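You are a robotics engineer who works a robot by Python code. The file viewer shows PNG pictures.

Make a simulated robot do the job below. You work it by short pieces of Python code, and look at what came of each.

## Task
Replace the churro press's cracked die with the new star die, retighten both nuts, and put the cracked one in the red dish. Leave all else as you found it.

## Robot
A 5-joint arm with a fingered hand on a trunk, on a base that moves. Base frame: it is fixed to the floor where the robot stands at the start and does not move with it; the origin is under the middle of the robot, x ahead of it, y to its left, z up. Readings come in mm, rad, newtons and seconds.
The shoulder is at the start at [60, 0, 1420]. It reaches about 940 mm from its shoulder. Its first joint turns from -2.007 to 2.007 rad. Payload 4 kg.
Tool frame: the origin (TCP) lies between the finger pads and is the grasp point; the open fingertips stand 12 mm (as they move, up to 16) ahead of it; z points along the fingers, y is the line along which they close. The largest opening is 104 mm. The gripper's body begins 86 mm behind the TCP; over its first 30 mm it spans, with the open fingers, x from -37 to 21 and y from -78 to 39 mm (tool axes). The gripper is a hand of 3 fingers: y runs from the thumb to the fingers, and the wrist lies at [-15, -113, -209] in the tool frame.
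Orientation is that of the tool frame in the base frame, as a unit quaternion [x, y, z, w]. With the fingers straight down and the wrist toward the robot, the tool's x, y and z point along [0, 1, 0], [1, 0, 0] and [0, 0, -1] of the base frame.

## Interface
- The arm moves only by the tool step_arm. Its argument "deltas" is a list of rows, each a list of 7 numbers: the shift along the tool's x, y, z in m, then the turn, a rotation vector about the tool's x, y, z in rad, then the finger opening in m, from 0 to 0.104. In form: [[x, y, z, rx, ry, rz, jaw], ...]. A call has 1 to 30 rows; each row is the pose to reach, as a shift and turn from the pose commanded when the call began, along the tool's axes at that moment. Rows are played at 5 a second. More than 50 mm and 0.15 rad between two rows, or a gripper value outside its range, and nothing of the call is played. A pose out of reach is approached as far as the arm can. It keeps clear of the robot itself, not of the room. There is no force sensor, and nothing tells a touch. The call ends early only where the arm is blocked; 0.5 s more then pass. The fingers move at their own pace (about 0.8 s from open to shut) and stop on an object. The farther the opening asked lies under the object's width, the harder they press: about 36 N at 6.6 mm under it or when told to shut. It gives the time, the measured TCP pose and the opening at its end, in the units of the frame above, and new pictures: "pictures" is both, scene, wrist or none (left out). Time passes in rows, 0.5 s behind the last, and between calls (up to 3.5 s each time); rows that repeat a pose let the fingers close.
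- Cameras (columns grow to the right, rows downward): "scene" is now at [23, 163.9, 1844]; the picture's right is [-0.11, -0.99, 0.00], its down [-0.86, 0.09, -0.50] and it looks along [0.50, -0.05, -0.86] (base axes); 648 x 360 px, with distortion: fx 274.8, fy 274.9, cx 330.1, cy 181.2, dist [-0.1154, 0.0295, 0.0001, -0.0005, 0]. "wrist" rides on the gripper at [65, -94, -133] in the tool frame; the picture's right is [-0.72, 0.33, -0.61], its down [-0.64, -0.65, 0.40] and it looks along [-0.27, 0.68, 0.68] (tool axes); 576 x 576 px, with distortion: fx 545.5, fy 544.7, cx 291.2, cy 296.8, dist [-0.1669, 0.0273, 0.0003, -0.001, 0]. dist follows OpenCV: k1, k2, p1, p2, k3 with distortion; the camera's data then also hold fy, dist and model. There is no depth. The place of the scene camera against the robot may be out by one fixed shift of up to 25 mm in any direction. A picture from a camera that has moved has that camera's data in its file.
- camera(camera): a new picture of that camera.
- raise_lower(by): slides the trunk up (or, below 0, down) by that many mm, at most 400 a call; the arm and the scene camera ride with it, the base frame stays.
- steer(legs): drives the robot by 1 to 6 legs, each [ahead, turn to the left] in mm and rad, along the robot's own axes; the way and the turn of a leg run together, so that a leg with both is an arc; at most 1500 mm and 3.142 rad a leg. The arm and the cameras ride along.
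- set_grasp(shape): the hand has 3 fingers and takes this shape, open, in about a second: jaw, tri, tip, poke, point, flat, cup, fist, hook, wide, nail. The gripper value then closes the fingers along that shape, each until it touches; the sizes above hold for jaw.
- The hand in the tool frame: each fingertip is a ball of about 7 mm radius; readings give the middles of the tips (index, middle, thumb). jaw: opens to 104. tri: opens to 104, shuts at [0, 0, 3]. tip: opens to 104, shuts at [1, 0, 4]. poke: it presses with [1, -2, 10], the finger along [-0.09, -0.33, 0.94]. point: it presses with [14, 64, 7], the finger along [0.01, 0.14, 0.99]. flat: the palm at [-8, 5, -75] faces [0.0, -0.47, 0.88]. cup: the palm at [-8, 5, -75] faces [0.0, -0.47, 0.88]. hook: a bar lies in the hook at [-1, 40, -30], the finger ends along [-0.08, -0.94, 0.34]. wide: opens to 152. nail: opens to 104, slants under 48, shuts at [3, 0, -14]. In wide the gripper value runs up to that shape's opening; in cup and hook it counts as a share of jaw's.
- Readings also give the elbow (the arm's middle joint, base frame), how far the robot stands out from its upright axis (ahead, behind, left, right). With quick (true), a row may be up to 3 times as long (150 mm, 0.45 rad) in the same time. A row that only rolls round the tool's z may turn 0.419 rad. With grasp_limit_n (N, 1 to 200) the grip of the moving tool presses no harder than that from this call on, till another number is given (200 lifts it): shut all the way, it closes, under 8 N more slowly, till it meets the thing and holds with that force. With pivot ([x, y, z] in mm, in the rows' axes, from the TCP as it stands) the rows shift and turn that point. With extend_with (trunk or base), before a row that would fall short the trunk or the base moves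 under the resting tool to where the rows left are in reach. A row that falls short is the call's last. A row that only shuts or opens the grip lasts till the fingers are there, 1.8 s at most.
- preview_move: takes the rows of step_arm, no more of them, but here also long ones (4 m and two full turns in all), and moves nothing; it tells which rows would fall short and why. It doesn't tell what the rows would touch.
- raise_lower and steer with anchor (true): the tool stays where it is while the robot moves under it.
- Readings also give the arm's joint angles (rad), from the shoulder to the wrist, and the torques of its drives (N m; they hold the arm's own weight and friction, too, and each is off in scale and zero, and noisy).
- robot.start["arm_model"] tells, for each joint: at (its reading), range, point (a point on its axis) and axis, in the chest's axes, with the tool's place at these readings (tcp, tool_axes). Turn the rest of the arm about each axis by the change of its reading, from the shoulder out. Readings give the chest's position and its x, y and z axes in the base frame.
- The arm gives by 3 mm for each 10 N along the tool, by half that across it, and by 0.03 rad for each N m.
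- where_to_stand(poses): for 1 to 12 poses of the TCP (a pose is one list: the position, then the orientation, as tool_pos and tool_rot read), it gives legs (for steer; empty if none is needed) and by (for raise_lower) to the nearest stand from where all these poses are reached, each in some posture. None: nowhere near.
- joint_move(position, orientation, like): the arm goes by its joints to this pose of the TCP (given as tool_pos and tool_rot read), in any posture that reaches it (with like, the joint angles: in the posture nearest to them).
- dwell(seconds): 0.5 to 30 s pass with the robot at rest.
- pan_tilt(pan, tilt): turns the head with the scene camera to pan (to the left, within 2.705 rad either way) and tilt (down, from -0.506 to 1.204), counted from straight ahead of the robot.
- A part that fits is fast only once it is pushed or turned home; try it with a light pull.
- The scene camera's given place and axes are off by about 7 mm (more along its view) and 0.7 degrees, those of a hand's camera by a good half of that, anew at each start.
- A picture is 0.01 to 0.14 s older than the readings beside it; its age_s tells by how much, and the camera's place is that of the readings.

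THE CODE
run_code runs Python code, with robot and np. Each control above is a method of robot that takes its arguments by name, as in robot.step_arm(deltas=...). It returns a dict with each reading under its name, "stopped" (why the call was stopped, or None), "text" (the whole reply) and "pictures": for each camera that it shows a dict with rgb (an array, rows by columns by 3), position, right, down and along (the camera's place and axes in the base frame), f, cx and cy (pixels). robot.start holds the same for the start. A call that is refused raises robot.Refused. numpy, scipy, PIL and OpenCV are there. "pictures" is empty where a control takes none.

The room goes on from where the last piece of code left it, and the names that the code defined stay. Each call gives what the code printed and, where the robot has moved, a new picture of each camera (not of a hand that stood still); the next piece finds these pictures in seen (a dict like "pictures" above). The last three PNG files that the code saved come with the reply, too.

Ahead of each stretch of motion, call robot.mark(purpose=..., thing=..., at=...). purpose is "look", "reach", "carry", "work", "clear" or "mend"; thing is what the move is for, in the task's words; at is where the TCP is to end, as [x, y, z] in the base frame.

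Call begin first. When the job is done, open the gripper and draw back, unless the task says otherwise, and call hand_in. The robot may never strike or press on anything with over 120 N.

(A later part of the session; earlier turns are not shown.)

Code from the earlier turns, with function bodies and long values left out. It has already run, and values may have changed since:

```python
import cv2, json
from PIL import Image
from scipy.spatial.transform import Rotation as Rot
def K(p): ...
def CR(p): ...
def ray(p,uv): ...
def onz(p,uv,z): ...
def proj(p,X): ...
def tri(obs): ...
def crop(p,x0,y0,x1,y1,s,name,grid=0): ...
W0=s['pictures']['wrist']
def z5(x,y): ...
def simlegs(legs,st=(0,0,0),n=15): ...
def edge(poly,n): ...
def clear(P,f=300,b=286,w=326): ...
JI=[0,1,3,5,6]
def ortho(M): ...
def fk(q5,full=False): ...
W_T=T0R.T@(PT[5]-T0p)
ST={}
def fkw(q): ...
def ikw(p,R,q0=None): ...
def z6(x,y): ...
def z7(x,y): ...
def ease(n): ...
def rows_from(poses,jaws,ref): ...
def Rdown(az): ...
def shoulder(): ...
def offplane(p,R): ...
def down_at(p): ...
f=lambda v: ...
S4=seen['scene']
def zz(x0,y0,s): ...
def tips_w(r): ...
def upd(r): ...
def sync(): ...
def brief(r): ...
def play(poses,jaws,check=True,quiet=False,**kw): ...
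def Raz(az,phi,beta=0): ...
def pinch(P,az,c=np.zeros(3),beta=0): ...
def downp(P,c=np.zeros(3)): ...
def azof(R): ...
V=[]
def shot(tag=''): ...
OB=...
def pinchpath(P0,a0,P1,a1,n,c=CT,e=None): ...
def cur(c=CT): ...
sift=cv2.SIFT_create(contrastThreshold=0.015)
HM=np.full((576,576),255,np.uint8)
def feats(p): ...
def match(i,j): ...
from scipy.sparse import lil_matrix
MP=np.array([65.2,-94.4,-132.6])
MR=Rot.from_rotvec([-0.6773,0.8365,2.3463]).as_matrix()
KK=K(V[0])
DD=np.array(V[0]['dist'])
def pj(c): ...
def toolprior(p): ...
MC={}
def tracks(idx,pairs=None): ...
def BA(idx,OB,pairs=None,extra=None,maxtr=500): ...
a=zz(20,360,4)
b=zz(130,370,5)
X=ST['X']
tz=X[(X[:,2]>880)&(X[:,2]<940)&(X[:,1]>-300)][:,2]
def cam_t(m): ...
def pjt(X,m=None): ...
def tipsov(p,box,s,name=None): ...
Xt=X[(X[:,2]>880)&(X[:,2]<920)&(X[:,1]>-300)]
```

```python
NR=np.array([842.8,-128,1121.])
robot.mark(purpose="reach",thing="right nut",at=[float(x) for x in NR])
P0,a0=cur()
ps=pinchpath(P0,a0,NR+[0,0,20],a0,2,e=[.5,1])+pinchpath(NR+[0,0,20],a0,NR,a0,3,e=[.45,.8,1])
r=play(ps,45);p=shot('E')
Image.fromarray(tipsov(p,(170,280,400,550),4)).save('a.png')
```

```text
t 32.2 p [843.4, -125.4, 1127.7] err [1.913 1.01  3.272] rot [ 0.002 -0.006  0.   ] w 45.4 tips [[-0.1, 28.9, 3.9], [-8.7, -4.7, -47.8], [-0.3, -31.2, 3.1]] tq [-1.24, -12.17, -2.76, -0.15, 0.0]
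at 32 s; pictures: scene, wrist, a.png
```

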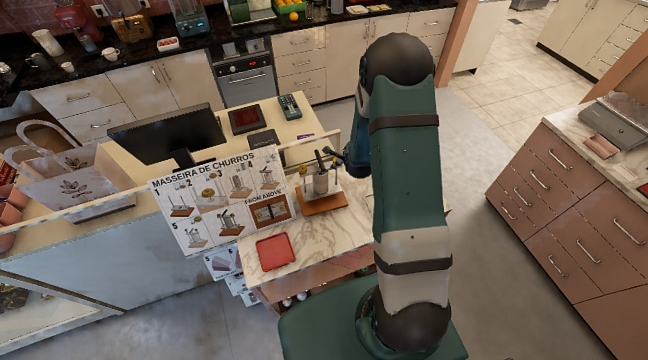

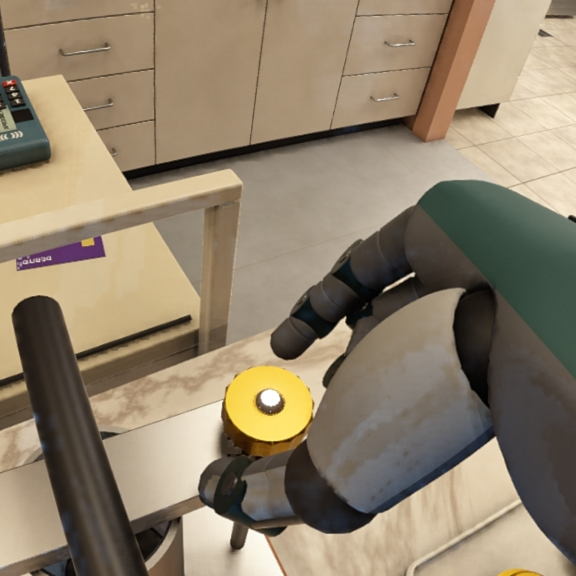

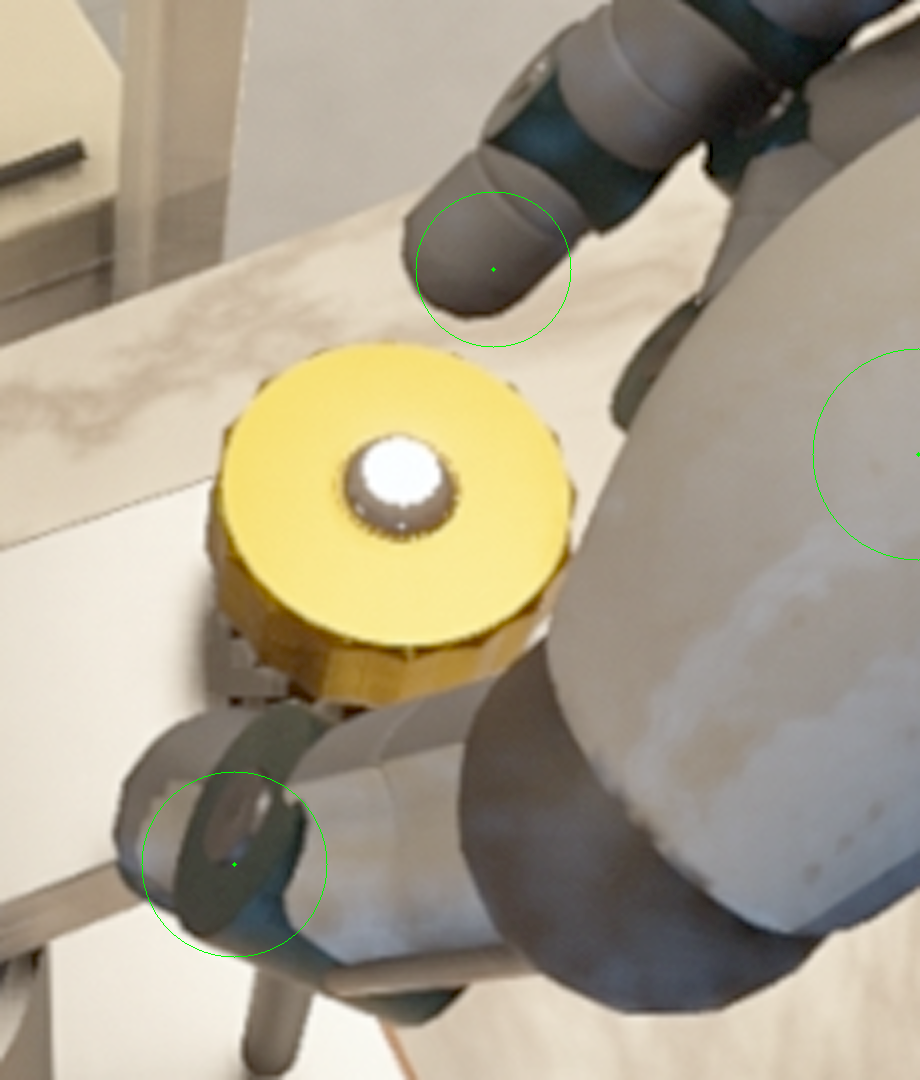

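```python
a=zz(170,280,4)
OB['nutR'][4]=a(398,492)
crop(V[4],180,420,330,576,7,'a.png',grid=20)
OB['rodR'][4]=(237.5,543.5)
PTS=BA([0,1,2,3,4],OB)
TIPOB=[(V[0]['r']['fingertips'][0],(284,320),4),(V[0]['r']['fingertips'][1],(316,345),4),(V[2]['r']['fingertips'][0],(292,336),4),(V[4]['r']['fingertips'][0],(288,342),4),(V[0]['r']['fingertips'][2],(212,504),8),(V[4]['r']['fingertips'][2],(222,486),8)]
ex=lambda m:np.concatenate([(pjt(np.array(X),m)[0]-u)/sg for X,u,sg in TIPOB])
PTS=BA([0,1,2,3,4],OB,extra=ex);print(ex(ST['m']))
pt,Rt=V[4]['tp'];print(pt,pt+np.array(ST['r']['fingertips'])@Rt.T, Rt.T@(PTS['nutR']-pt))
```

```text
mount [-1.394  2.685 -2.531  0.381 -0.448  1.037] sd [0.9   1.9   2.185 0.308 0.596 0.66 ] med px 0.12351519330674941 pose rms [0.286 0.176 0.319 0.479 0.302 0.465]
nutR [ 842.526 -126.863 1127.96 ] [0.5 0.3 0.3 0.5 0.4]
cbT [ 829.928 -111.849 1111.755] [0.2 0.2]
cbB [ 830.181 -111.673 1100.798] [0.1 0.1]
Tn [ 905.676  -86.878 1147.998] [0.9 0.7 0.7]
plR [830.308 -92.497 982.78 ] [0. 0.]
rodR [ 843.167 -126.861  987.535] [0.2 0.6 0.6 0.2 0.8]
mount [-1.487  1.08  -4.233  0.463 -0.52   0.91 ] sd [0.826 1.533 1.789 0.303 0.592 0.649] med px 0.12332034300723704 pose rms [0.346 0.207 0.291 0.481 0.303 0.462]
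nutR [ 843.127 -125.049 1129.749] [0.5 0.3 0.3 0.6 0.3]
cbT [ 830.491 -110.086 1113.524] [0.2 0.2]
cbB [ 830.74  -109.906 1102.573] [0.1 0.1]
Tn [ 906.162  -85.084 1149.764] [0.9 0.7 0.7]
plR [830.819 -90.709 984.624] [0. 0.]
rodR [ 843.709 -125.021  989.397] [0.2 0.6 0.6 0.2 0.8]
[ 0.511  0.342  0.478  0.079 -0.39   0.258  0.216  0.421  0.424  0.68   0.18   0.478]
[ 843.002 -126.254 1127.562] [[ 821.902 -146.076 1124.054]
 [ 826.005  -98.37  1163.841]
 [ 867.998 -107.513 1124.898]] [ 0.411 -0.871 -2.308]
at 32 s; pictures: a.png
```

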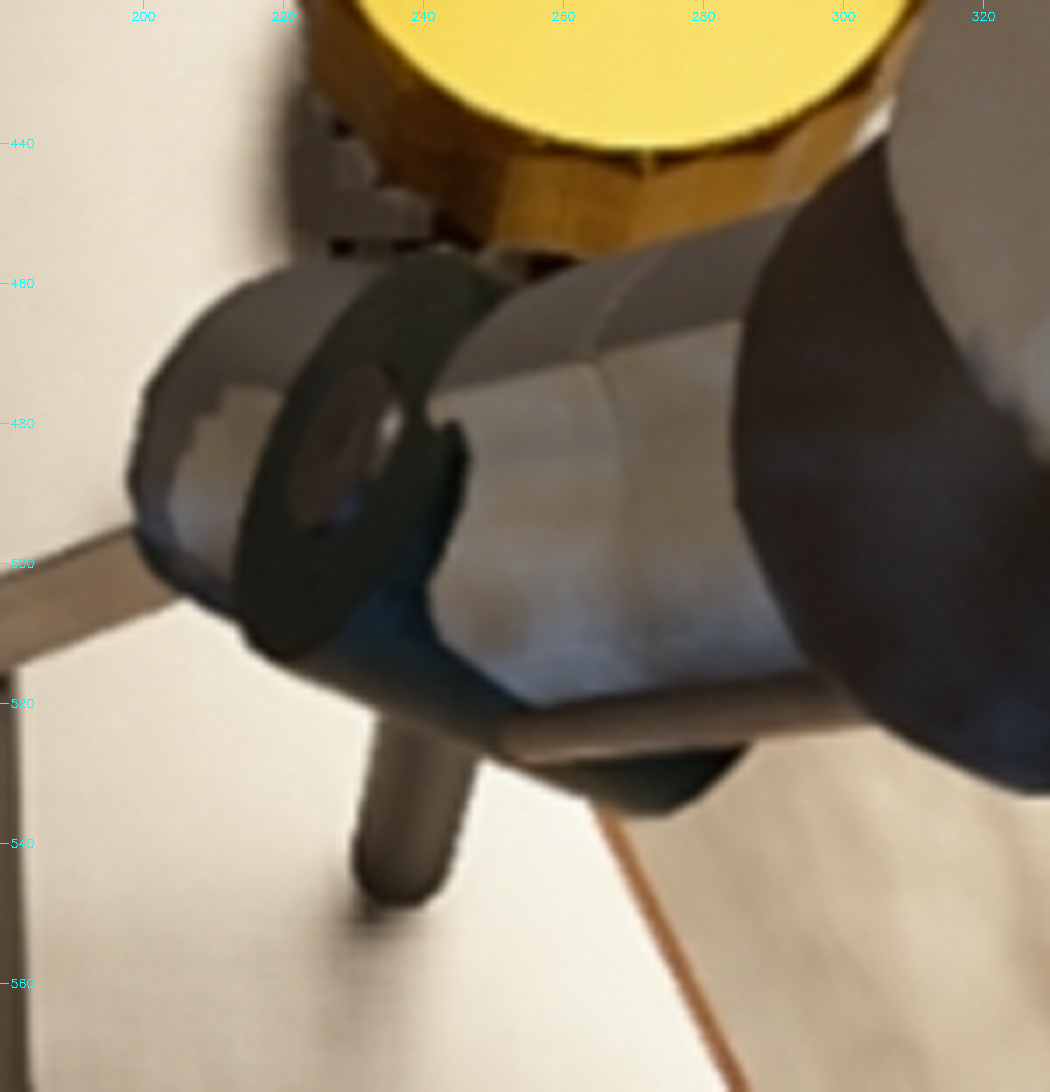

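```python
def jac(q,Xw):
    J=[]
    p0,R0=fkw(q);xt=R0.T@(Xw-p0)
    for k in range(5):
        qq=q.copy();qq[k]+=1e-5;p1,R1=fkw(qq);J.append((p1+R1@xt-Xw)/1e-5/1000)
    return np.array(J)
tq=lambda r:np.array(r['joint torques'])[JI]
dt=tq(V[4]['r'])-tq(V[3]['r']);print(dt)
sg=np.array([.3,.4,.2,.06,.04])
for nm,xt in dict(thumb=[0,-31,3],index=[0,29,4],mid=[-9,-5,-47],cam=[65,-94,-133],wrist=W_T).items():
    J=jac(ST['q'],ST['p']+ST['R']@np.array(xt,float));F=np.linalg.lstsq(-J/sg[:,None],dt/sg,rcond=None)[0];print(nm,F,(-J@F-dt)/sg)
for p in V: print(p['r']['joint angles'],p['r']['joint torques'])
S5=seen['scene'];crop(S5,290,125,390,225,9,'a.png',grid=10)
```

```text
[-1.65  2.82  0.49  0.68 -0.17]
thumb [-2.29   3.341  8.056] [ 0.649  1.363  0.958 -0.726  1.324]
index [-2.149  3.55   6.483] [ 0.006 -0.029 -0.016  0.367  2.834]
mid [-2.272  3.518  7.508] [ 0.21   0.843  0.451 -0.393  3.527]
cam [-1.64   4.353  7.645] [ 2.288  0.258 -1.96  -3.192 -3.951]
wrist [-3.895  2.173  7.366] [  0.067  -0.444  -0.049 -11.573   4.397]
[0.175, 0.239, 0.0, 2.501, 0.0, -0.244, 0.002] [1.0, -10.09, 0.32, -4.11, -0.03, -0.72, 0.14]
[0.155, 0.478, 0.0, 2.197, 0.0, -0.175, 0.003] [0.58, -12.94, 0.25, -4.39, -0.03, -0.69, 0.23]
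[0.192, 0.571, 0.0, 2.145, 0.0, -0.26, 0.403] [1.08, -14.7, 0.23, -4.35, -0.02, -0.8, 0.14]
[0.204, 0.675, 0.0, 2.204, 0.0, -0.56, 0.801] [0.41, -14.99, 0.28, -3.25, -0.03, -0.83, 0.17]
[0.206, 0.771, 0.0, 2.15, 0.0, -0.593, 0.792] [-1.24, -12.17, 0.24, -2.76, -0.03, -0.15, 0.0]
at 32 s; pictures: a.png
```

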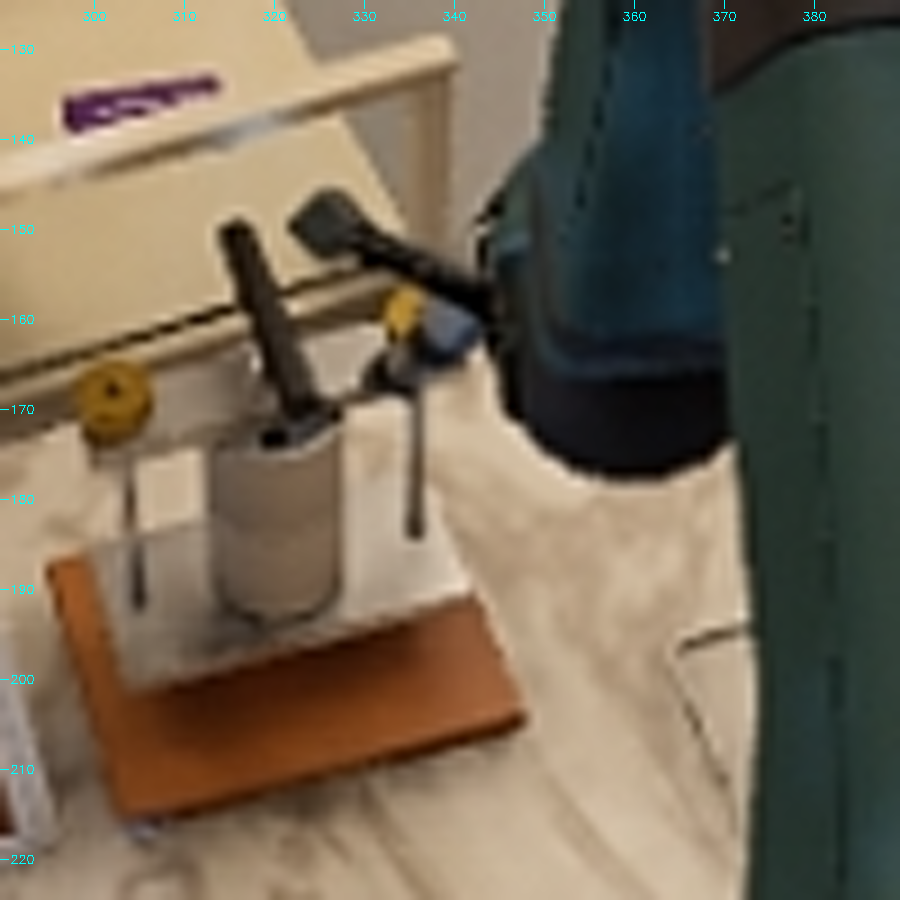

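```python
NR=np.array([844,-124.3,1127.5])
robot.mark(purpose="reach",thing="right nut",at=[float(x) for x in NR])
P0,a0=cur()
ps=pinchpath(P0,a0,NR,a0,1)
r=play(ps*2,[42,0],grasp_limit_n=8);p=shot('F')
Image.fromarray(tipsov(p,(170,280,400,550),4)).save('a.png')
```

```text
t 33.5 p [843.3, -121.5, 1129.7] err [ 0.614  1.209 -1.227] rot [-0.001  0.001 -0.001] w 27.5 tips [[1.2, 16.3, 3.7], [-9.4, -3.4, -55.9], [0.7, -24.0, 3.3]] tq [2.85, -15.13, -3.33, -0.89, 0.07]
at 33 s; pictures: scene, wrist, a.png
```

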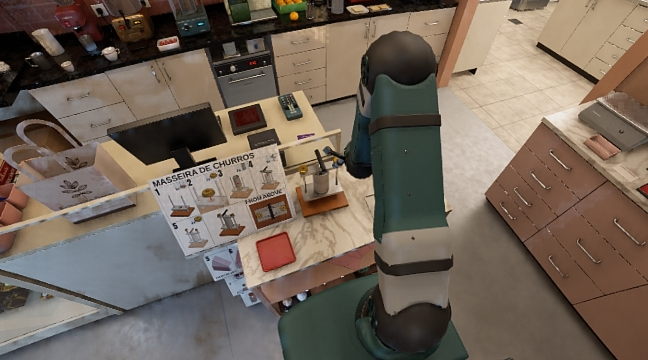

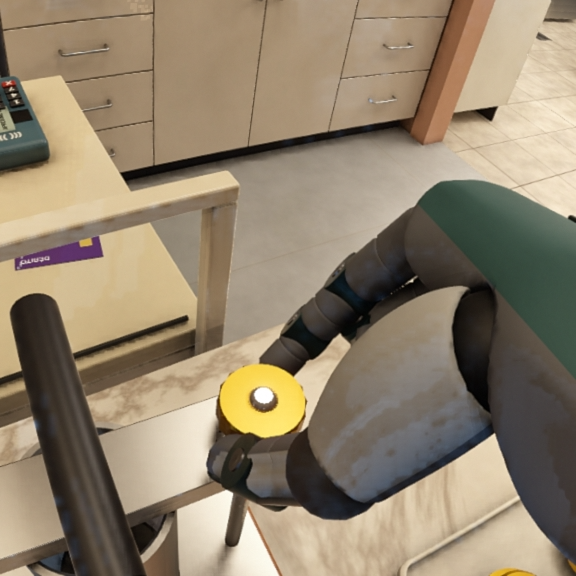

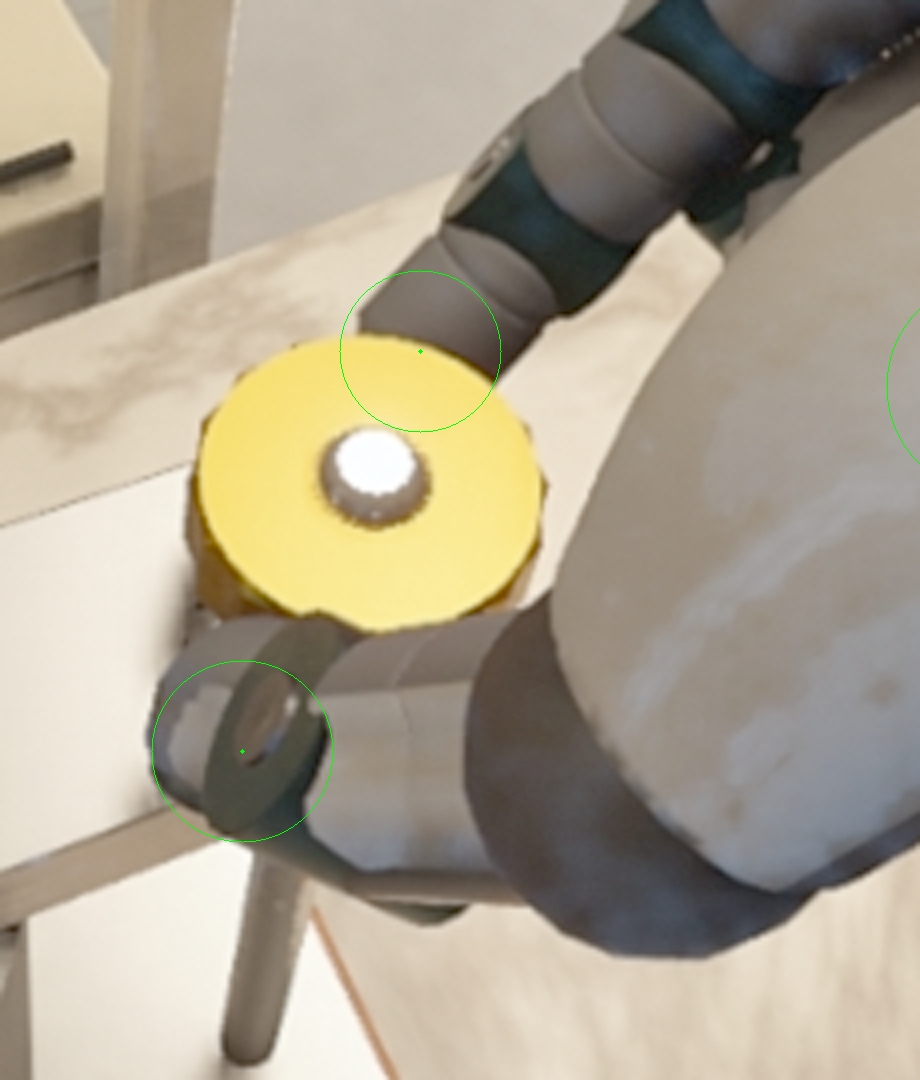

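```python
import inspect
def BA(idx,OB,pairs=None,extra=None,maxtr=400,verbose=True):
    from scipy.optimize._numdiff import approx_derivative,group_columns
    from scipy.sparse.linalg import spsolve
    import scipy.sparse as sp
    names=[k for k in OB if sum(i in idx for i in OB[k])>1]
    T=tracks(idx,pairs);T.sort(key=lambda t:-len(t));T=[{i:u for i,u in OB[k].items() if i in idx} for k in names]+T[:maxtr]
    pri=[toolprior(V[i]) for i in idx];PP=np.array([a for a,_ in pri]);PR=np.array([b for _,b in pri]);n=len(idx)
    def init(t):
        rs=[ray(V[i],u) for i,u in t.items()];Xx=tri([(V[i],u) for i,u in t.items()])[0];dd=(Xx-rs[0][0])@rs[0][1]
        return Xx if 80<dd<6000 else rs[0][0]+1500*rs[0][1]
    X0=np.array([init(t) for t in T])
    vi=np.array([idx.index(i) for t in T for i in t]);pi=np.array([k for k,t in enumerate(T) for i in t]);uv=np.array([u for t in T for u in t.values()])
    sg=np.where(pi<len(names),0.5,0.4)
    def unpack(x):
        m=x[:6];d=x[6:6+6*n].reshape(n,6);X=x[6+6*n:].reshape(-1,3)
        Rt=Rot.from_rotvec(d[:,3:]/200).as_matrix()@PR;pt=PP+d[:,:3]
        return m,d,X,pt,Rt,pt+Rt@(MP+m[:3]),Rt@Rot.from_rotvec(m[3:]/200).as_matrix()@MR
    def exf(x):
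        m,d,X,pt,Rt,pc,Rc=unpack(x)
        return extra(m,dict(zip(names,X)),{i:(pt[k],Rt[k]) for k,i in enumerate(idx)}) if extra else np.zeros(1)
    def f(x,w):
        m,d,X,pt,Rt,pc,Rc=unpack(x)
        e=(pj(np.einsum('ni,nij->nj',X[pi]-pc[vi],Rc[vi]))-uv)/sg[:,None]*w[:,None]
        return np.r_[e.ravel(),(d/[.45,.45,.45,.3,.3,.3]).ravel(),m/[4,4,4,1.2,1.2,1.2],((X-X0)/np.maximum(50,np.linalg.norm(X0-PP[0],axis=1))[:,None]).ravel()]
    x=np.r_[np.zeros(6+6*n),X0.ravel()];w=np.ones(len(pi));N=len(f(x,w))
    S=lil_matrix((N,len(x)),dtype=int)
    for k in range(len(pi)):
        S[2*k:2*k+2,:6]=1;S[2*k:2*k+2,6+6*vi[k]:12+6*vi[k]]=1;S[2*k:2*k+2,6+6*n+3*pi[k]:9+6*n+3*pi[k]]=1
    o=2*len(pi)
    for k in range(6*n): S[o+k,6+k]=1
    for k in range(6): S[o+6*n+k,k]=1
    for k in range(X0.size): S[o+6*n+6+k,6+6*n+k]=1
    S=S.tocsr();g=group_columns(S);nh=6+6*n+3*len(names)
    for it in range(12):
        J=approx_derivative(lambda x:f(x,w),x,method='2-point',abs_step=1e-4,sparsity=(S,g))
        Je=np.atleast_2d(approx_derivative(lambda h:exf(np.r_[h,x[nh:]]),x[:nh],method='2-point',abs_step=1e-4))
        J=sp.vstack([J,sp.hstack([sp.csr_matrix(Je),sp.csr_matrix((len(Je),len(x)-nh))])]).tocsr()
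        H=(J.T@J).tocsc();x=x-spsolve(H,J.T@np.r_[f(x,w),exf(x)])
        e=np.linalg.norm(f(x,np.ones(len(pi)))[:2*len(pi)].reshape(-1,2),axis=1);w=1/np.sqrt(1+(e/max(1.5,6-it))**2)
    m,d,X,pt,Rt,pc,Rc=unpack(x)
    cov=spsolve(H,sp.eye(len(x),6).tocsc()).toarray()[:6]
    print('mount',m,'sd',np.sqrt(np.diag(cov)),'med px',np.median(e*sg),'pose rms',d.std(0),'\nextra',exf(x))
    for k,i in enumerate(idx):
        V[i]['c']=dict(V[i],position=pc[k],right=Rc[k][:,0],down=Rc[k][:,1],along=Rc[k][:,2]);V[i]['tp']=(pt[k],Rt[k])
    ST['m']=m;ST['X']=X;ST['T']=T
    for k,nm in enumerate(names): print(nm,X[k],(e*sg)[pi==k].round(1))
    return dict(zip(names,X))
OB['nutR'][5]=a(374,479)
TOUCH=[(5,'nutR',-3.3)]
def ex(m,P,T):
    o=[(pjt(np.array(X),m)[0]-u)/sg for X,u,sg in TIPOB]
    o.append([((T[i][1].T@(P[k]-T[i][0]))[1]-y)/0.6 for i,k,y in TOUCH if i in T]);o.append([(P['cbT'][2]-1117)/2])
    return np.concatenate(o)
PTS=BA([0,1,2,3,4,5],OB,extra=ex)
pt,Rt=V[5]['tp'];print(pt,Rt.T@(PTS['nutR']-pt),Rt.T@(PTS['nutR']-[0,0,7]-pt))
```

```text
mount [ 0.06  -2.565 -8.184  0.412 -0.418  1.065] sd [0.691 0.88  1.106 0.354 0.681 0.742] med px 0.14083163636243856 pose rms [0.285 0.402 0.254 0.497 0.29  0.456] 
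extra [ 0.445  0.278  0.208 -0.15  -0.483  0.085  0.135  0.201  0.706 -0.15   0.421 -0.255  0.718  0.284]
nutR [ 845.776 -121.662 1134.392] [0.4 0.2 0.4 0.5 0.2 0.7]
cbT [ 832.847 -107.006 1117.567] [0.1 0.1]
cbB [ 833.249 -106.669 1106.923] [0. 0.]
Tn [ 908.548  -82.058 1153.879] [0.8 0.6 0.6]
plR [833.418 -87.543 989.172] [0. 0.]
rodR [ 846.273 -121.814  993.966] [0.2 0.6 0.6 0.2 0.8]
[ 842.949 -122.751 1130.308] [ 2.93  -2.869 -3.006] [-0.688 -2.879  2.987]
at 33 s; pictures: none, as the robot has not moved
```

```python
CT=np.array([0.3,-0.6,3.6])
NR=np.array([846,-121.6,1128.0]);az0=azof(downp(NR,CT)[1]);print(az0)
def cur(c=None):
    c=CT if c is None else c
    return ST['cmd'][0]+ST['cmd'][1]@c,azof(ST['cmd'][1])
def arc(P0,a0,P1,a1,step=0.14,c=None,smooth=True):
    c=CT if c is None else c
    ts=np.linspace(0,1,41);P0=np.array(P0,float);P1=np.array(P1,float)
    ps=[pinch(P0+(P1-P0)*t,a0+(a1-a0)*t,c) for t in ts]
    L=np.r_[0,np.cumsum([max(Rot.from_matrix(ps[i+1][1]@ps[i][1].T).magnitude()/step,np.linalg.norm(ps[i+1][0]-ps[i][0])/35) for i in range(40)])]
    n=max(1,int(np.ceil(L[-1]+(1 if smooth and L[-1]>2 else 0))))
    w=np.ones(n)
    if smooth and n>3: w[0]=w[-1]=.5
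    u=np.cumsum(w)/w.sum()*L[-1]
    return [pinch(P0+(P1-P0)*t,a0+(a1-a0)*t,c) for t in np.interp(u,L,ts)]
robot.mark(purpose="work",thing="right nut",at=[float(x) for x in NR])
P0,a0=cur()
ps=[pinch(NR,a0,CT)]*2+arc(NR,a0,NR,az0)
r=play(ps,0,grasp_limit_n=28);p=shot('G')
Image.fromarray(tipsov(p,(170,280,400,550),4)).save('a.png')
```

```text
-1.808030827746968
t 36.1 p [844.6, -121.9, 1130.8] err [-0.967  0.213 -0.8  ] rot [ 0.002 -0.002 -0.007] w 22.1 tips [[0.0, 16.0, 3.0], [-9.1, -2.3, -58.5], [7.0, -19.3, 2.5]] tq [0.36, -15.33, -3.42, -0.51, -0.02]
at 36 s; pictures: scene, wrist, a.png
```

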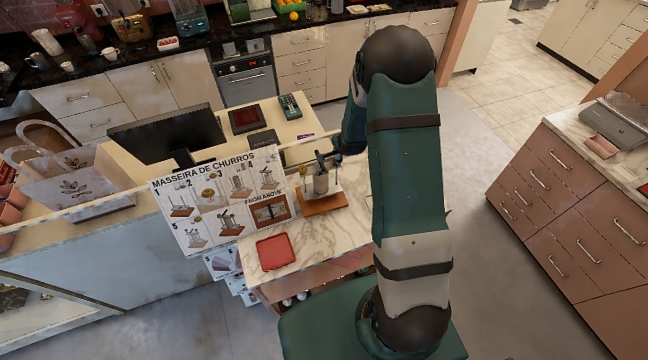

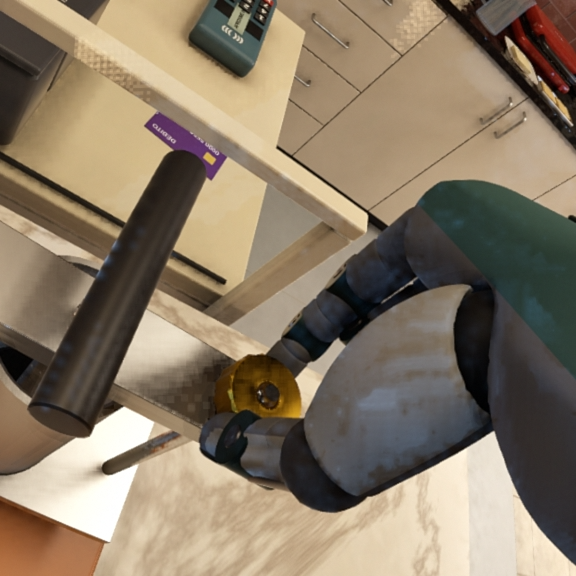

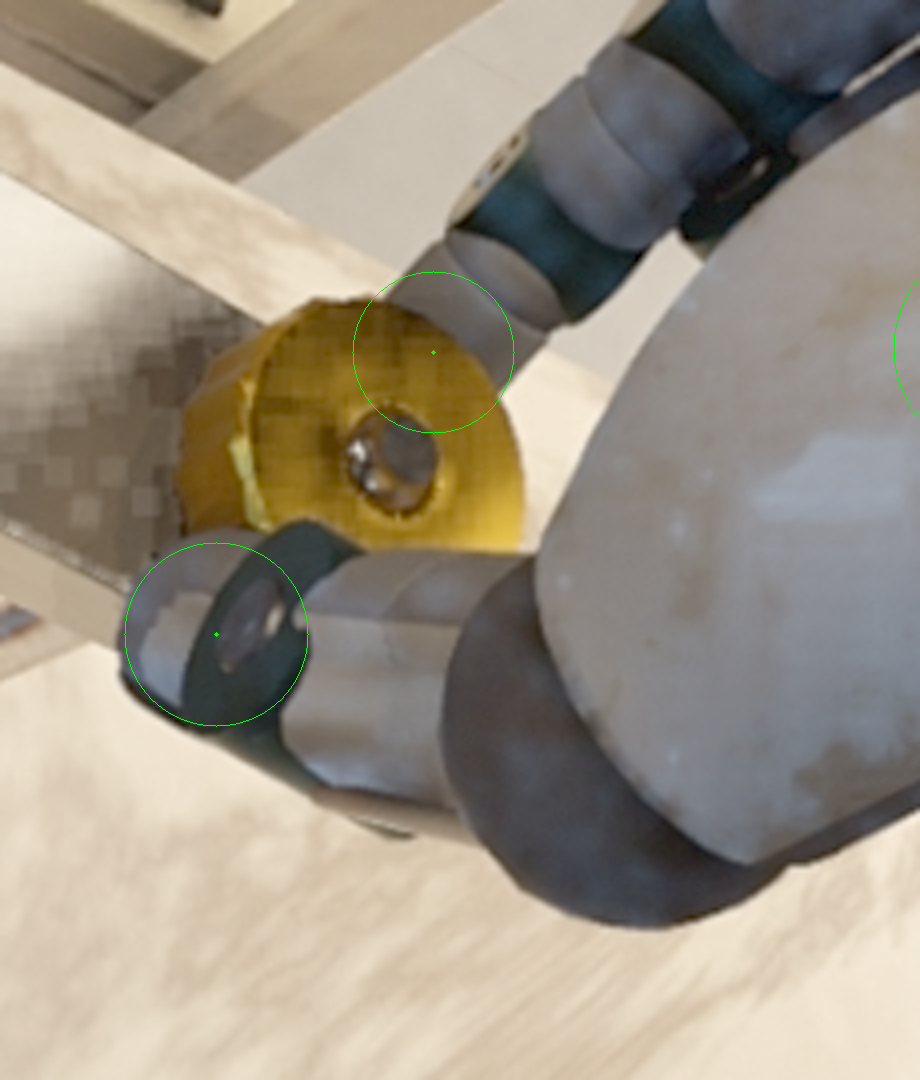

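```python
OB['nutR'][6]=a(388,462)
PTS=BA(list(range(7)),OB,extra=ex)
def calib(p):
    if 'c' in p: return p['c']
    pt,Rt=toolprior(p);c,R=cam_t(ST['m']);Rc=Rt@R
    return dict(p,position=pt+Rt@c,right=Rc[:,0],down=Rc[:,1],along=Rc[:,2])
def rect(p,C,half=20,s=8,gam=0.7):
    c=calib(p);n=int(2*half*s);g=(np.arange(n)-n/2+.5)/s
    Xg=np.stack([C[0]-g[None,:]+0*g[:,None],C[1]+g[:,None]+0*g[None,:],np.full((n,n),C[2])],-1).reshape(-1,3)
    uv=pj((Xg-c['position'])@CR(c)).reshape(n,n,2).astype(np.float32)
    im=cv2.remap(p['rgb'],uv[...,0],uv[...,1],cv2.INTER_CUBIC);return (255*(im/255.)**gam).astype(np.uint8)
ims=[rect(V[i],PTS['nutR'],s=10) for i in (1,2,3,4,5,6)]
Image.fromarray(np.vstack([np.hstack(ims[:3]),np.hstack(ims[3:])])).save('a.png')
pt,Rt=V[6]['tp'];print(pt,Rt.T@(PTS['nutR']-pt))
```

```text
mount [-0.651 -2.451 -7.735  0.505 -0.562  0.774] sd [0.642 0.817 1.069 0.322 0.662 0.733] med px 0.1608342289753275 pose rms [0.467 0.373 0.305 0.479 0.275 0.419] 
extra [ 0.308 -0.032  0.087 -0.425 -0.625 -0.217 -0.014 -0.1    0.54  -0.281  0.267 -0.39   0.764  0.12 ]
nutR [ 845.559 -121.348 1133.903] [0.3 0.1 0.4 0.5 0.3 0.5 0.1]
cbT [ 832.617 -106.659 1117.24 ] [0.2 0.1]
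cbB [ 832.928 -106.405 1106.431] [0.1 0. ]
Tn [ 908.177  -81.697 1153.459] [0.9 0.5 0.5]
plR [832.99  -87.193 988.678] [0. 0.]
rodR [ 845.869 -121.531  993.27 ] [0.2 0.6 0.6 0.2 0.9]
[ 843.362 -121.785 1130.459] [ 2.035 -0.954 -3.439]
at 36 s; pictures: a.png
```

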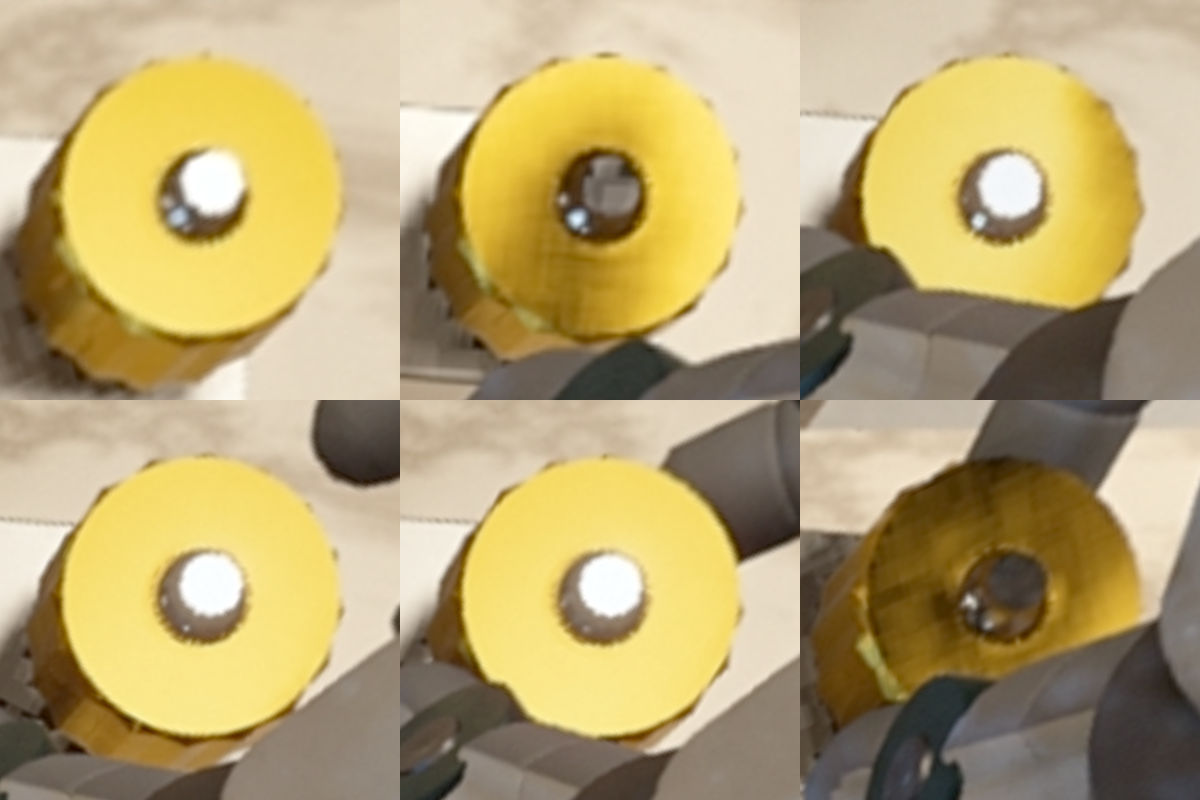

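```python
NR=np.array([846,-121.4,1128.3])
P0,a0=cur()
r=play(arc(P0,a0,NR,az0+0.2),0);shot('H')
P0,a0=cur()
r=play(arc(P0,a0,NR,az0+0.42),0);shot('I')
ims=[rect(V[i],PTS['nutR'],s=10) for i in (6,7,8)]
Image.fromarray(np.hstack(ims)).save('a.png')
```

```text
t 37.0 p [845.6, -121.9, 1131.5] err [-0.583  0.107 -0.407] rot [-0.003  0.    -0.005] w 22.1 tips [[1.1, 16.9, 3.7], [-9.1, -2.3, -58.5], [0.1, -19.0, 2.1]] tq [4.11, -15.96, -4.24, -0.66, -0.31]  
t 37.9 p [847.9, -123.3, 1131.0] err [ 0.994 -1.457 -0.82 ] rot [-0.004 -0.001 -0.002] w 22.0 tips [[2.0, 15.0, 2.9], [-9.1, -2.3, -58.5], [-6.1, -19.4, 1.5]] tq [4.11, -16.99, -3.87, -0.59, -0.2]
at 38 s; pictures: scene, wrist, a.png
```

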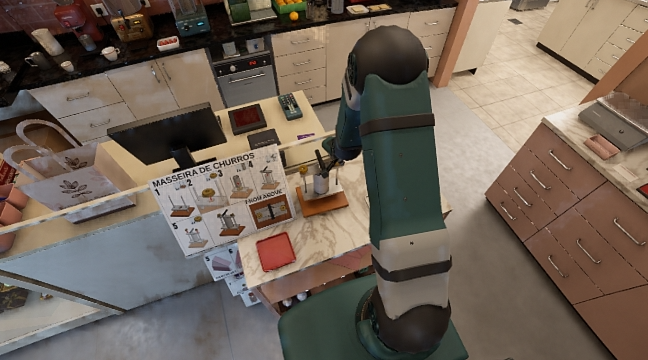

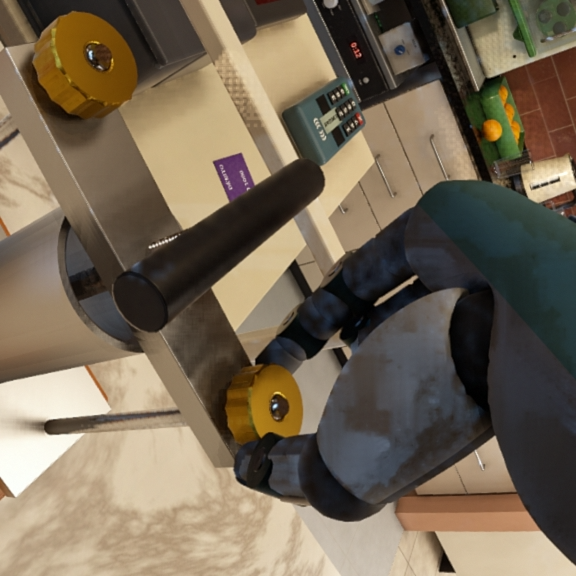

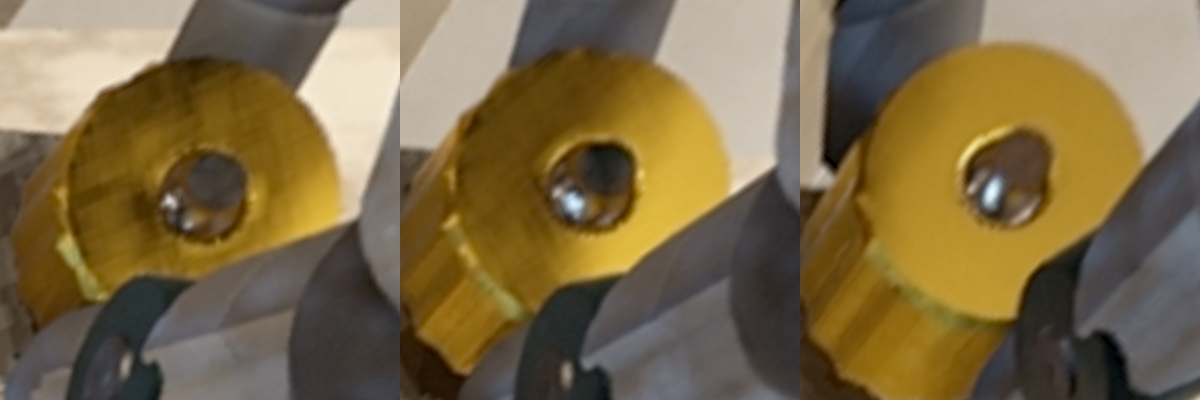

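```python
crop(V[8],0,0,200,200,5,'a.png',grid=20)
crop(V[8],0,340,320,520,4,'b.png',grid=20)
crop(V[0],0,100,240,350,4,'c.png',grid=20)
```

```text
at 38 s; pictures: a.png, b.png, c.png
```

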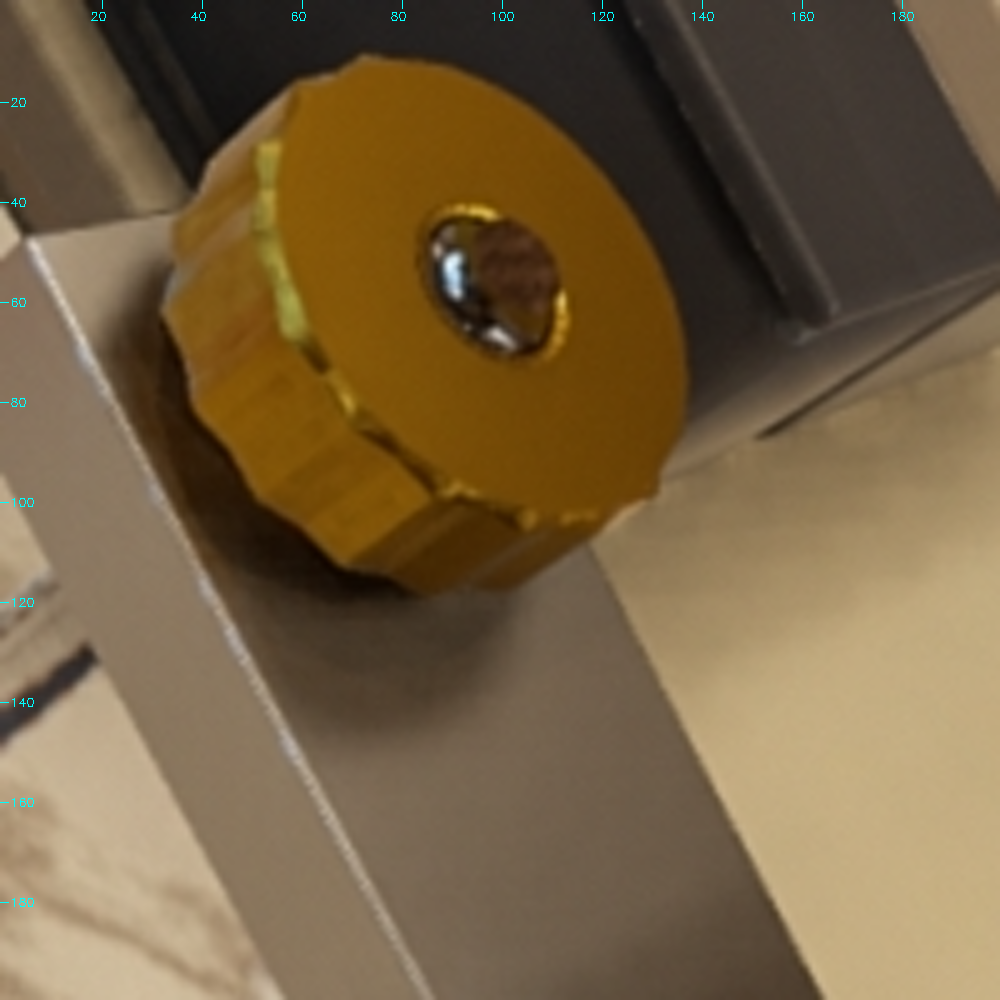

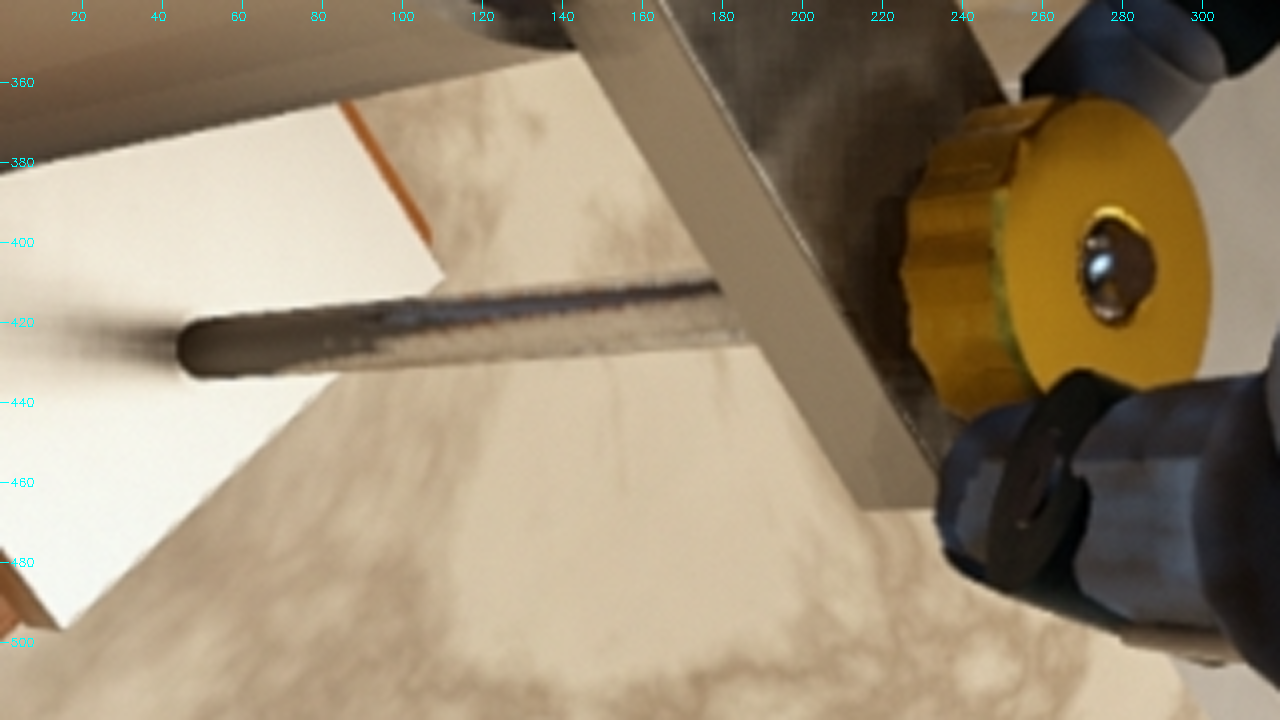

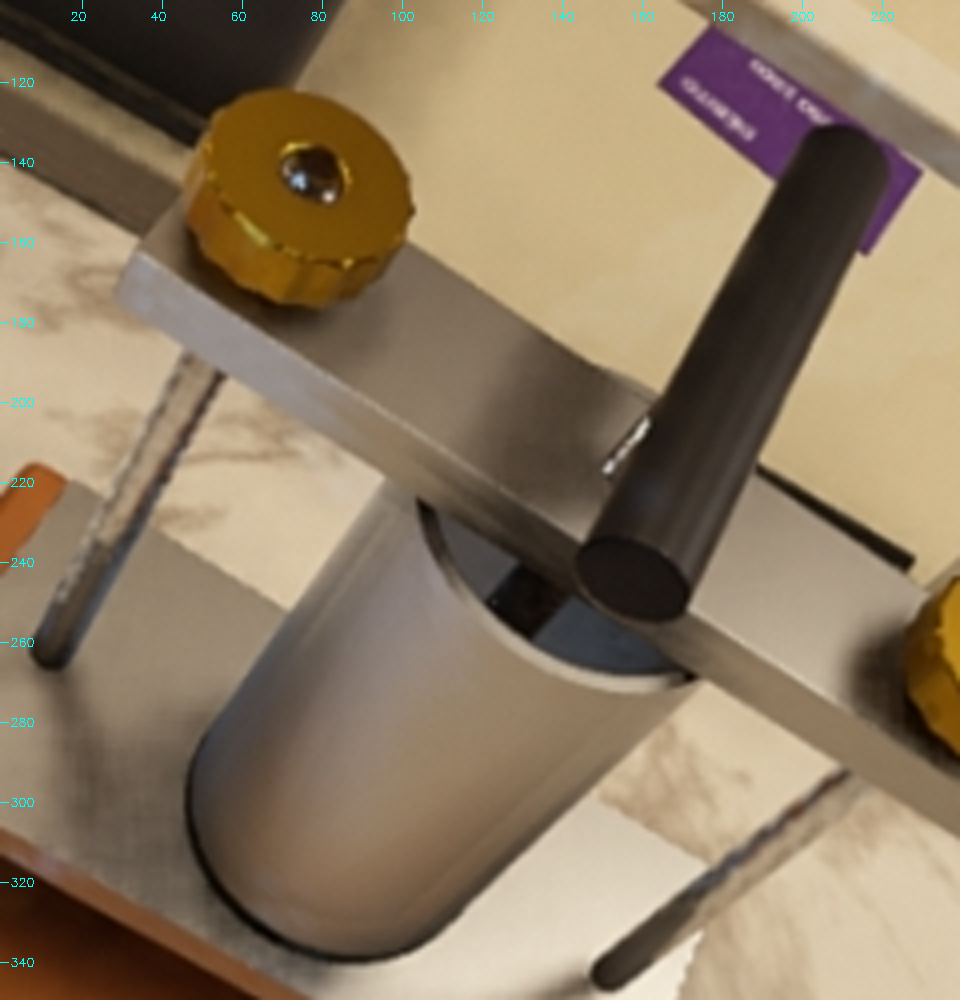

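```python
a=zz(0,0,5);b=zz(0,340,4);c=zz(0,100,4)
OB['nutL']={8:a(488,283),0:c(310,173)}
OB['cbTL']={8:a(25,237),0:c(137,248)}
OB['cbB'][8]=b(860,508);OB['plR'][8]=b(62,630);OB['rodR'][8]=b(196,349)
OB['plRb']={8:b(446,277)};OB['Tn'][8]=(139.5,301.5)
OB['rodL']={0:c(52,654)}
PTS=BA(list(range(9)),OB,extra=ex)
def onaxis(c,uv,xy):
    o,d=ray(c,uv);t=((np.array(xy[:2])-o[:2])@d[:2])/(d[:2]@d[:2]);X=o+t*d;return X[2],X[:2]-xy[:2]
print(onaxis(V[8]['c'],b(1108,266),PTS['nutR']))
print(onaxis(V[0]['c'],c(52,654),PTS['nutL']),onz(V[8]['c'],b(446,277),PTS['plR'][2]))
print('flute bottom',onaxis(V[8]['c'],b(905,268),PTS['nutR']+14.3*(V[8]['c']['position']-PTS['nutR'])*[1,1,0]/np.linalg.norm((V[8]['c']['position']-PTS['nutR'])[:2])))
for i in (5,6,7,8):
    pt,Rt=V[i]['tp'];tp=pt+np.array(V[i]['r']['fingertips'])[[0,2]]@Rt.T;print(i,pt,tp-[*PTS['nutR'][:2],0],np.linalg.norm((tp-PTS['nutR'])[:,:2],axis=1))
```

```text
mount [ 0.128 -3.008 -8.341  0.562 -0.491  1.085] sd [0.507 0.743 0.994 0.234 0.578 0.696] med px 0.18719149843097663 pose rms [0.44  0.426 0.415 0.42  0.547 0.793] 
extra [ 0.537  0.046  0.28  -0.389 -0.394 -0.157  0.224 -0.046  0.775 -0.346  0.487 -0.442  0.328  0.432]
nutR [ 846.092 -121.433 1133.944] [0.2 0.2 0.2 0.5 0.1 0.6 0.8]
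cbT [ 833.328 -106.433 1117.864] [0.2 0.2]
cbB [ 833.8   -106.124 1107.279] [0.1 0.2 2.8]
Tn [ 909.024  -81.323 1154.195] [0.7 0.6 0.5 0. ]
plR [834.042 -86.484 990.962] [0.4 0.3 0.6]
rodR [ 846.549 -121.309  993.344] [0.3 0.7 0.6 0.2 0.8 2.2]
nutL [ 965.59  -132.126 1131.936] [0.1 0.2]
cbTL [ 979.958 -117.12  1116.958] [0.2 1.7]
(np.float64(1133.6401152326034), array([ 0.389, -0.303]))
(np.float64(988.4046166551872), array([-0.652, -0.016])) [ 828.625 -155.768  990.962]
flute bottom (np.float64(1124.4796109982465), array([ 1.5  , -1.143]))
5 [ 843.059 -122.644 1130.219] [[ -13.741  -13.853 1127.7  ]
 [  16.939   12.286 1127.704]] [19.512 20.925]
6 [ 843.76  -121.99  1130.653] [[  -6.168  -16.091 1127.657]
 [   9.09    16.502 1128.149]] [17.233 18.84 ]
7 [ 844.519 -121.735 1131.014] [[  -1.775  -17.224 1127.255]
 [  -0.9     18.68  1128.855]] [17.315 18.701]
8 [ 848.326 -123.449 1129.91 ] [[   5.821  -16.643 1126.658]
 [  -7.25    16.035 1130.153]] [17.632 17.598]
at 38 s; pictures: none, as the robot has not moved
```

```python
OB0={k:{i:u for i,u in o.items() if i<=5} for k,o in OB.items()}
PTS=BA(list(range(9)),OB0,extra=ex)
for k in ('cbB','plR','rodR','Tn'):
    print(k,np.array(OB[k][8])-proj(V[8]['c'],PTS[k])[0],onz(V[8]['c'],OB[k][8],PTS[k][2])-PTS[k])
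print('nutL',onz(V[0]['c'],OB['nutL'][0],PTS['nutR'][2]),onz(V[8]['c'],OB['nutL'][8],PTS['nutR'][2]))
print('cbTL',onz(V[0]['c'],OB['cbTL'][0],PTS['cbT'][2]),onz(V[8]['c'],OB['cbTL'][8],PTS['cbT'][2]))
print(onaxis(V[8]['c'],b(1108,266),PTS['nutR']))
print([sum(i in t for t in ST['T']) for i in range(9)])
S6=seen['scene']
d=np.abs(S6['rgb'].astype(int)-S4['rgb']).clip(0,80).astype(np.uint8)*3
Image.fromarray(np.hstack([cv2.resize(x[140:230,280:360],None,fx=5,fy=5,interpolation=cv2.INTER_CUBIC) for x in (S4['rgb'],S6['rgb'],d)])).save('a.png')
```

```text
mount [ 0.21  -2.759 -8.196  0.59  -0.541  1.115] sd [0.516 0.762 1.009 0.235 0.58  0.697] med px 0.18390272117981865 pose rms [0.416 0.446 0.473 0.416 0.514 0.775] 
extra [ 0.56   0.118  0.311 -0.311 -0.369 -0.078  0.249  0.036  0.78  -0.265  0.493 -0.366  0.178  0.498]
nutR [ 846.194 -121.353 1134.421] [0.3 0.1 0.3 0.4 0.3 0.4]
cbT [ 833.349 -106.535 1117.997] [0.2 0.2]
cbB [ 833.867 -106.046 1107.616] [0.1 0. ]
Tn [ 908.955  -81.458 1154.386] [0.7 0.5 0.5]
plR [833.967 -86.729 990.271] [0. 0.]
rodR [ 846.685 -121.216  994.358] [0.2 0.4 0.6 0.2 0.8]
cbB [-0.538 -3.301] [ 0.979 -0.614  0.   ]
plR [0.936 0.245] [-0.423 -0.252  0.   ]
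rodR [-2.919  0.191] [0.989 1.249 0.   ]
Tn [-1.892 -0.148] [0.298 0.407 0.   ]
nutL [ 965.389 -130.125 1134.421] [ 964.811 -129.07  1134.421]
cbTL [ 979.767 -117.686 1117.997] [ 979.426 -115.992 1117.997]
(np.float64(1133.502042660467), array([ 0.488, -0.381]))
[190, 221, 145, 169, 186, 180, 156, 125, 84]
at 38 s; pictures: a.png
```

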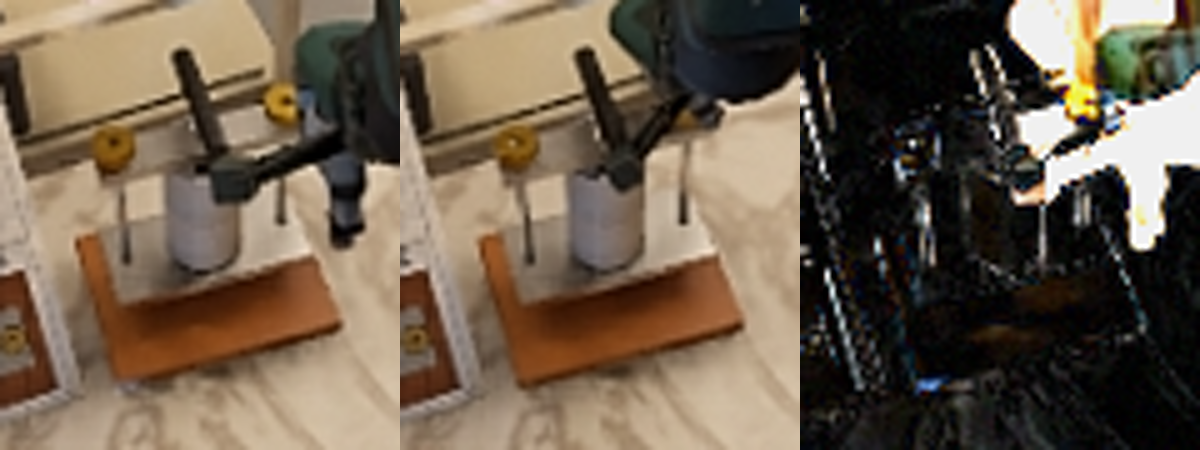

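```python
NRc=np.array([846.2,-121.4]);NLc=np.array([965.4,-130.2])
def cycle(P,aS,aE,force,op=38,dz=0,quiet=False):
    P=np.array(P,float);P0,a0=cur()
    back=arc(P0,a0,P,aS,step=0.145,smooth=False);fw=arc(P,aS,P+[0,0,dz],aE,step=0.145)
    ps=[ST['cmd']]+back+[back[-1]]+fw
    js=[op]*(1+len(back))+[0]*(1+len(fw))
    return play(ps,js,grasp_limit_n=force,quiet=quiet)
robot.mark(purpose="work",thing="right nut",at=[846,-121.4,1129])
for k in range(3):
    r=cycle([*NRc,1128.7],az0-0.7,az0+0.42,12);shot('R%d'%k)
ims=[cv2.resize(V[i]['rgb'][350:470,210:330],None,fx=3,fy=3,interpolation=cv2.INTER_CUBIC) for i in (8,9,10,11)]
Image.fromarray(np.hstack(ims)).save('a.png')
```

```text
t 44.9 p [845.6, -121.6, 1131.9] err [-1.506  0.243 -0.32 ] rot [ 0.001 -0.001 -0.005] w 23.3 tips [[-0.5, 16.8, 4.0], [-8.2, -3.1, -58.2], [0.2, -20.7, 3.4]] tq [1.2, -15.42, -3.98, -0.66, 0.06]  
t 52.1 p [845.5, -121.3, 1132.0] err [-1.606  0.543 -0.22 ] rot [ 0.002 -0.001 -0.003] w 21.9 tips [[-0.5, 16.8, 4.0], [-8.2, -3.3, -58.5], [0.8, -19.6, 2.2]] tq [0.04, -16.09, -4.73, -1.0, 0.19]  
t 59.4 p [845.2, -121.4, 1131.9] err [-1.906  0.443 -0.32 ] rot [-0.005  0.001 -0.004] w 26.0 tips [[0.1, 18.5, 2.8], [-7.9, -3.2, -57.6], [0.4, -19.7, 1.7]] tq [0.96, -15.57, -4.18, -0.54, 0.15]
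at 59 s; pictures: scene, wrist, a.png
```

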